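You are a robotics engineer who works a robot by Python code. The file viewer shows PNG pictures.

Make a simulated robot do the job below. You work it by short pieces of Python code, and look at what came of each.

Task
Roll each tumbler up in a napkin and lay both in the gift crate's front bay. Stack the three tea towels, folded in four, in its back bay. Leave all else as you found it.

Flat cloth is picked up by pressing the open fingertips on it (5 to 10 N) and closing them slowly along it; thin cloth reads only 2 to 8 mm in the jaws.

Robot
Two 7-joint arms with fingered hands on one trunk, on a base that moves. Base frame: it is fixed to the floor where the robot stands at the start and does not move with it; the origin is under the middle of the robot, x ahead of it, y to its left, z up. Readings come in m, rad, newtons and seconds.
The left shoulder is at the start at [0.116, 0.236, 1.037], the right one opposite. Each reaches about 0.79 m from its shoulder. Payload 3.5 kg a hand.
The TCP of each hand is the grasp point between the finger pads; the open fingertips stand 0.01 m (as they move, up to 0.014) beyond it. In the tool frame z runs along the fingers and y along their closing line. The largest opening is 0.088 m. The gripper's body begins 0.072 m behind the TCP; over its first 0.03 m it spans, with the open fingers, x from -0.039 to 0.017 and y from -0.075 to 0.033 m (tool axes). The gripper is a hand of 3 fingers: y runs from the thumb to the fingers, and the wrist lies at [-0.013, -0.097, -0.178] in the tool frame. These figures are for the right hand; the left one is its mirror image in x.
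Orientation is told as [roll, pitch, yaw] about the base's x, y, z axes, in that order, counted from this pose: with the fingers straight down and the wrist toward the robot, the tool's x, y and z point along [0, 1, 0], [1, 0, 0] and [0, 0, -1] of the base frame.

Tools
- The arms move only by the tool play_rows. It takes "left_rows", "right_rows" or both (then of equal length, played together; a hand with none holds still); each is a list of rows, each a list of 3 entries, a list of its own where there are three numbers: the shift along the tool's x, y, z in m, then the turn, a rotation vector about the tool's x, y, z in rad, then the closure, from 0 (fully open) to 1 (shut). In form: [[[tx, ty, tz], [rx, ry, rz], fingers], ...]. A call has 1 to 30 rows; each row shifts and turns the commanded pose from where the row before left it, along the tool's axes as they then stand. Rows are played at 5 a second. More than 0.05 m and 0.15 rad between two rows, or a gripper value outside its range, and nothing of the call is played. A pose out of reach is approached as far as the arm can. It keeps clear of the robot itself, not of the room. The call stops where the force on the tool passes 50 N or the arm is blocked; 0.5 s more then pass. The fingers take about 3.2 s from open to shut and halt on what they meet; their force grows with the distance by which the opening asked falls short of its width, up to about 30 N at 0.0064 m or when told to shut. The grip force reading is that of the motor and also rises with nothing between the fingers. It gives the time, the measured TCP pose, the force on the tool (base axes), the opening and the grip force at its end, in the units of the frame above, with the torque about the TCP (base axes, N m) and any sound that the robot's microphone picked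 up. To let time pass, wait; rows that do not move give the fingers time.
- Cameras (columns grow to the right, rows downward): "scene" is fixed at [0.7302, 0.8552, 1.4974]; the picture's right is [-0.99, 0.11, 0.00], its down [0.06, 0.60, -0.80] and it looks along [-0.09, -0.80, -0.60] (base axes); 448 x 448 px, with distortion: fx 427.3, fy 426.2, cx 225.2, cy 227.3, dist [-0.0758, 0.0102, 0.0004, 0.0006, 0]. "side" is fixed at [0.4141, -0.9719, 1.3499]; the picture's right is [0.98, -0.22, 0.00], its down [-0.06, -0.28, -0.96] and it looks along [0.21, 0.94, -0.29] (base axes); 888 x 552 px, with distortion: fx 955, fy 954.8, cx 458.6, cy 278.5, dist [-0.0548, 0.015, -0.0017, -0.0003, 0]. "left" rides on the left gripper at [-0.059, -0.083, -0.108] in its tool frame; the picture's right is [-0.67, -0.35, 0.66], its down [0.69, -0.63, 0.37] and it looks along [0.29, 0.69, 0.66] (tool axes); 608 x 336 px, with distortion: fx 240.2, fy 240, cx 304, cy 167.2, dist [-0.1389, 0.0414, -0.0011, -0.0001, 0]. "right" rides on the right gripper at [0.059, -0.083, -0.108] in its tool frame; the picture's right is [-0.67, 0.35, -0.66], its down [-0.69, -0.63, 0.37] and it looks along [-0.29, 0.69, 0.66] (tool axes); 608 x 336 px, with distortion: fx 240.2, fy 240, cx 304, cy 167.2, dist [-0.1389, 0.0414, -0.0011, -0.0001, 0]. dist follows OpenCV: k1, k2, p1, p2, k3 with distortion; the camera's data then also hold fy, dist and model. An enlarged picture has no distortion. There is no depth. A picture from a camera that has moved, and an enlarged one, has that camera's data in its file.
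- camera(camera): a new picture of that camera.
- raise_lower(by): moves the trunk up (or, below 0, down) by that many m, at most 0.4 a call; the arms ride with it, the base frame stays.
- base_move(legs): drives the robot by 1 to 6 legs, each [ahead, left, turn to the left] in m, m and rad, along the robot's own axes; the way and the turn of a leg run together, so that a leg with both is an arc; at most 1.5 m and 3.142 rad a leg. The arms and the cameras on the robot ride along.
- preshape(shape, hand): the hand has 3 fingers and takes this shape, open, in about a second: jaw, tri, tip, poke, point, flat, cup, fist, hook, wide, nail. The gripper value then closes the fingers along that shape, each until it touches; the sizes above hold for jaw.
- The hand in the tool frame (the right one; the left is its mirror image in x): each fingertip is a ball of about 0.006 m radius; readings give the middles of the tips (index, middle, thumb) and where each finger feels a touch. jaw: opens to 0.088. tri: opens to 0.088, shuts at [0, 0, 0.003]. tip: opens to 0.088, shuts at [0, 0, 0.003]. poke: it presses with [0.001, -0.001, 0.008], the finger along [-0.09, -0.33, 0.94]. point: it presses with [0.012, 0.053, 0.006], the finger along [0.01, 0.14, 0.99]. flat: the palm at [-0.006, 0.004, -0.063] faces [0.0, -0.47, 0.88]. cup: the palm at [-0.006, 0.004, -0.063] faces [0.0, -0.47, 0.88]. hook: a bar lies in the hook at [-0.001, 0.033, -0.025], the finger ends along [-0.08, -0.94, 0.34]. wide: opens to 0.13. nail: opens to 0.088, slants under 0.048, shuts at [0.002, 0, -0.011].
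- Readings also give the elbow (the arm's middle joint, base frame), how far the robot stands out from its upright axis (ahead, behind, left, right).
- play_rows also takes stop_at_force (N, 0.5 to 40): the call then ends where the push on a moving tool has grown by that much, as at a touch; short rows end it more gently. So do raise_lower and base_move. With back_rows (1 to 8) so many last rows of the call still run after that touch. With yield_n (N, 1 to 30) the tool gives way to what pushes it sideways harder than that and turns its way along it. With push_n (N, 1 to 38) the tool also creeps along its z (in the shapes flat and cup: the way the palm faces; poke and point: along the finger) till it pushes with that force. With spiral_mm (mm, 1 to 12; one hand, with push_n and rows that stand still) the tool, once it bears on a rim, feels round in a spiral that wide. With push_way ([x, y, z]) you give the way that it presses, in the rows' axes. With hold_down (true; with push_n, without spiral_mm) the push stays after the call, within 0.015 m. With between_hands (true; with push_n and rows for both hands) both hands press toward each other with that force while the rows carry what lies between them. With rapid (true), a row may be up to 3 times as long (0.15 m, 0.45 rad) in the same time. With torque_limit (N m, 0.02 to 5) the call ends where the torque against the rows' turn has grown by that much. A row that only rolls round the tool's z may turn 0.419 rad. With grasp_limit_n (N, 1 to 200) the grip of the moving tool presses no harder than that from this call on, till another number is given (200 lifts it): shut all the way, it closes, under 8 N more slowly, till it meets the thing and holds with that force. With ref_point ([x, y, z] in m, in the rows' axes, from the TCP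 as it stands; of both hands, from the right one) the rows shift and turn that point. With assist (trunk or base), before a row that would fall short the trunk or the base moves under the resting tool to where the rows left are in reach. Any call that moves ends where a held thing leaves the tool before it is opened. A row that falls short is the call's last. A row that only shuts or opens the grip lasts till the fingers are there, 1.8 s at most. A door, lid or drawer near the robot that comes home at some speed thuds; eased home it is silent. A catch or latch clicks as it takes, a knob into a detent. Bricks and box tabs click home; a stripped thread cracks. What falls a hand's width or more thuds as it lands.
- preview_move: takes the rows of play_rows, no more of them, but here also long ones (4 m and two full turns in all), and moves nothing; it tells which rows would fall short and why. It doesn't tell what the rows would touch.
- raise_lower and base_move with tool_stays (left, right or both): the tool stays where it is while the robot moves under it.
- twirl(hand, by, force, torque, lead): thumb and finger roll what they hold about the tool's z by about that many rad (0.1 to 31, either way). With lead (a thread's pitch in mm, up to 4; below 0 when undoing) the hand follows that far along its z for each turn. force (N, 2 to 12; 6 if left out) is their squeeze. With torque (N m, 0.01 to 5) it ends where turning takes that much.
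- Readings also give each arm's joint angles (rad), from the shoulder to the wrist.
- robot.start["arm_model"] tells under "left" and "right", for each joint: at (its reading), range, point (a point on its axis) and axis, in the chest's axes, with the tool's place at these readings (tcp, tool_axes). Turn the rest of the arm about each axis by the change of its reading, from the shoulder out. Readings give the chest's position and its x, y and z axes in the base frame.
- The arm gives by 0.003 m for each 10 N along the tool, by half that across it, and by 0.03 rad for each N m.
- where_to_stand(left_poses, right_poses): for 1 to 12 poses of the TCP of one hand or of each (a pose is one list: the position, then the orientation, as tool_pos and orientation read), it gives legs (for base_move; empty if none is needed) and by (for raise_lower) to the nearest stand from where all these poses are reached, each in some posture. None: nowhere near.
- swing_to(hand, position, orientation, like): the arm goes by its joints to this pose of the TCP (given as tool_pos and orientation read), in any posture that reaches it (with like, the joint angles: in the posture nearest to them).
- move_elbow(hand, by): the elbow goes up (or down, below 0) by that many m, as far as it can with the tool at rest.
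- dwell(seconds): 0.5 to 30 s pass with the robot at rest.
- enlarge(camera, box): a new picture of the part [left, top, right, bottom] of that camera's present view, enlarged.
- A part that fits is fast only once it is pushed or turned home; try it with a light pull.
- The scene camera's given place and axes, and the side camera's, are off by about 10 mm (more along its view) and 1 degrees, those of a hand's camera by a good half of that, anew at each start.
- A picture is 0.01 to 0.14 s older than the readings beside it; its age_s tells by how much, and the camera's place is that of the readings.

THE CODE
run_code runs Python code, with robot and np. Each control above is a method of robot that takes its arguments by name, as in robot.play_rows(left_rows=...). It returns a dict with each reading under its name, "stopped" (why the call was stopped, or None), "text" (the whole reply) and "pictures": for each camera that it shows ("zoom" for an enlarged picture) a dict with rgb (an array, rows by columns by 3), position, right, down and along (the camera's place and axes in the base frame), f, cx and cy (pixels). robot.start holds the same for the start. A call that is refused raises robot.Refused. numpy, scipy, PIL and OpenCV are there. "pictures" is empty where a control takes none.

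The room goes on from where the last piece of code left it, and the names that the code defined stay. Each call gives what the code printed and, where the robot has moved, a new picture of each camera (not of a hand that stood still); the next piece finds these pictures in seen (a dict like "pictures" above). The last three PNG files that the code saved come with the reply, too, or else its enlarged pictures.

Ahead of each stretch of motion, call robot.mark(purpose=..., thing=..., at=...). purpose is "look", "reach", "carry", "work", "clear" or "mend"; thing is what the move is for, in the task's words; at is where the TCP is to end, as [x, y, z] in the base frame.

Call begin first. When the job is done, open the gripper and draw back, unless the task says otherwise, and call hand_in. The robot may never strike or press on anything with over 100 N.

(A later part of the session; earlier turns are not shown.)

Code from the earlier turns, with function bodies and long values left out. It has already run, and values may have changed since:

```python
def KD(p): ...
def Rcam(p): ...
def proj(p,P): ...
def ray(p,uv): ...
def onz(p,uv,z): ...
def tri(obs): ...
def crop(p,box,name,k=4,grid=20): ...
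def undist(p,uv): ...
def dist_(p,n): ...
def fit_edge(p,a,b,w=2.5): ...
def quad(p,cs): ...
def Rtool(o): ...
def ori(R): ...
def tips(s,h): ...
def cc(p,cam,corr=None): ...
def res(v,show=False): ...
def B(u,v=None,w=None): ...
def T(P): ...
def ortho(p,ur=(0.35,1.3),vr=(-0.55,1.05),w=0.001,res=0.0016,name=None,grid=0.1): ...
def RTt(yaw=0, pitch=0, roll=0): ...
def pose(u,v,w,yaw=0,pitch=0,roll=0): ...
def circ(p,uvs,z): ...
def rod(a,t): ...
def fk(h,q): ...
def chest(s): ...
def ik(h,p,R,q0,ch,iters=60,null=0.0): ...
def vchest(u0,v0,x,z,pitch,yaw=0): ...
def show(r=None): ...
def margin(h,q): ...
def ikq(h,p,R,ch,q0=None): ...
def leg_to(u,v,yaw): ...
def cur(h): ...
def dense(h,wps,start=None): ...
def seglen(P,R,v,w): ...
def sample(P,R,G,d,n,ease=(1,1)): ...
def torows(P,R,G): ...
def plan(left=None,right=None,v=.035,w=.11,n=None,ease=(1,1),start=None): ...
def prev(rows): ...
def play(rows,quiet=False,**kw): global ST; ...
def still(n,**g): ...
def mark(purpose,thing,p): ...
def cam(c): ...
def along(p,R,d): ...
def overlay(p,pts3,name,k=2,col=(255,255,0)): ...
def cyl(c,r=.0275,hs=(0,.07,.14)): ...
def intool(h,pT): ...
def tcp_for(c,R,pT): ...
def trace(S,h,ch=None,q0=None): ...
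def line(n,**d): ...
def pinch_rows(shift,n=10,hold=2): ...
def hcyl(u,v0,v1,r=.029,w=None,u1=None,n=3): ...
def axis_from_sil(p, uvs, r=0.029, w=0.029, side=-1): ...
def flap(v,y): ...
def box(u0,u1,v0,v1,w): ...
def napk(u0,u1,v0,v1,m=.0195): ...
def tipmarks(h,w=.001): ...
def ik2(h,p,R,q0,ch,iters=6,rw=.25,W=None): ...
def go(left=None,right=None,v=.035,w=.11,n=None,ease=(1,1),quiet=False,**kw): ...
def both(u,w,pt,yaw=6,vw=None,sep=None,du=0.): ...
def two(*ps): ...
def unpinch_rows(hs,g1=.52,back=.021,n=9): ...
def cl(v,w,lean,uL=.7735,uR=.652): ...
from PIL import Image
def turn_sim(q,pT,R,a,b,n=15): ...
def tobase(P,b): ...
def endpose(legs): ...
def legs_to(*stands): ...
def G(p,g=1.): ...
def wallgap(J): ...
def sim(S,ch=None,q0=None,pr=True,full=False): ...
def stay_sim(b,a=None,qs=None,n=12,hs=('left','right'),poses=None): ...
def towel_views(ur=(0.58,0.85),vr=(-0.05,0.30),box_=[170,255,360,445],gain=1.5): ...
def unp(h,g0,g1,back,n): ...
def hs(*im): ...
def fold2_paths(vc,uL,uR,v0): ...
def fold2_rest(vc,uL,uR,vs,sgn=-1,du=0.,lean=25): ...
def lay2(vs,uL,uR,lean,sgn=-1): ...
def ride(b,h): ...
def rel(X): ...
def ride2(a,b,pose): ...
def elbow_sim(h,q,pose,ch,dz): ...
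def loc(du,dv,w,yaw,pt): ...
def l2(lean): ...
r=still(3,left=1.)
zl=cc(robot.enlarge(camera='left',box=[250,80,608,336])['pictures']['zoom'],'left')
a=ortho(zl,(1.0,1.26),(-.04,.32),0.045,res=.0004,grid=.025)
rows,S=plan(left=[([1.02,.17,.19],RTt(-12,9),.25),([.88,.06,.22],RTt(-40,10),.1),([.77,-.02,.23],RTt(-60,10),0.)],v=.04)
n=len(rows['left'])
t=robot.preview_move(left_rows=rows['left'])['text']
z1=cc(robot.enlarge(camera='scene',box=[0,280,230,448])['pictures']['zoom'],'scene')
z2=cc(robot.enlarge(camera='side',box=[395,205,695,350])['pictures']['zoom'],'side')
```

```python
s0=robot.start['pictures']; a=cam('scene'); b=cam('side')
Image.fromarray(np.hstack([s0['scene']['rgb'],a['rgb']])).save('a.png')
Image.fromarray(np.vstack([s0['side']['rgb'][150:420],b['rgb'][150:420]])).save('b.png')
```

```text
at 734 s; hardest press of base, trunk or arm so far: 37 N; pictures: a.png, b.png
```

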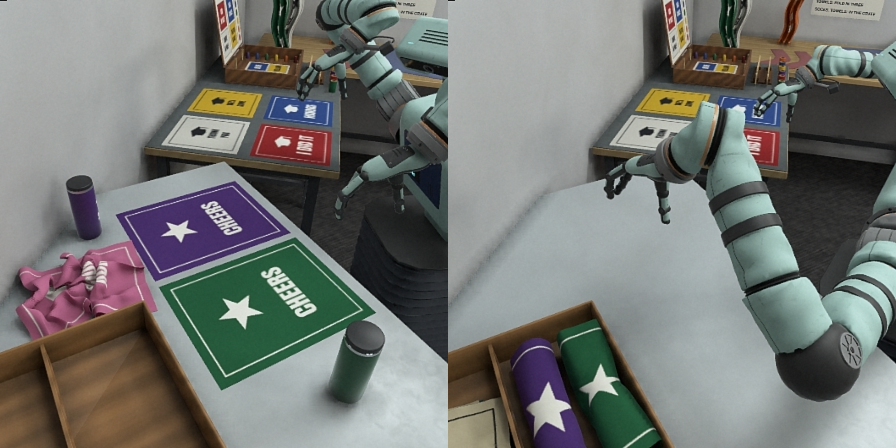

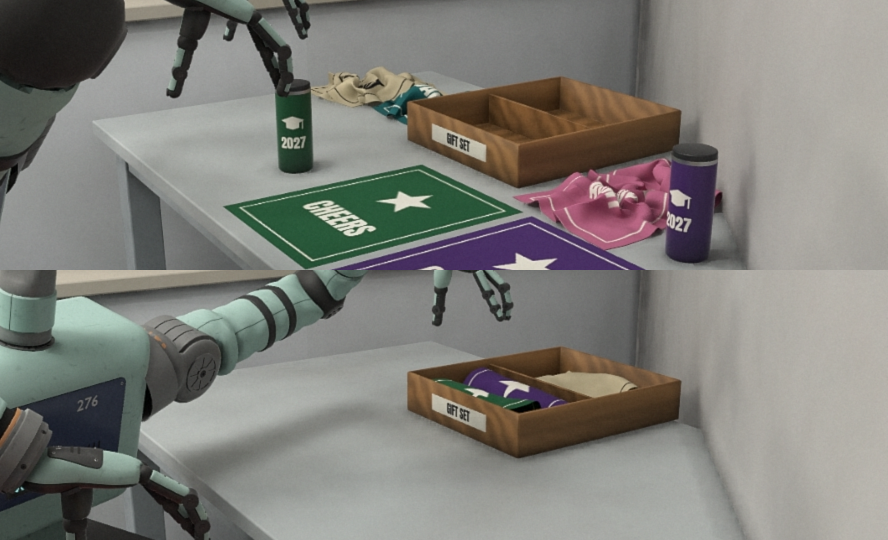

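Request:
hand_in()

```text
Handed in.
```

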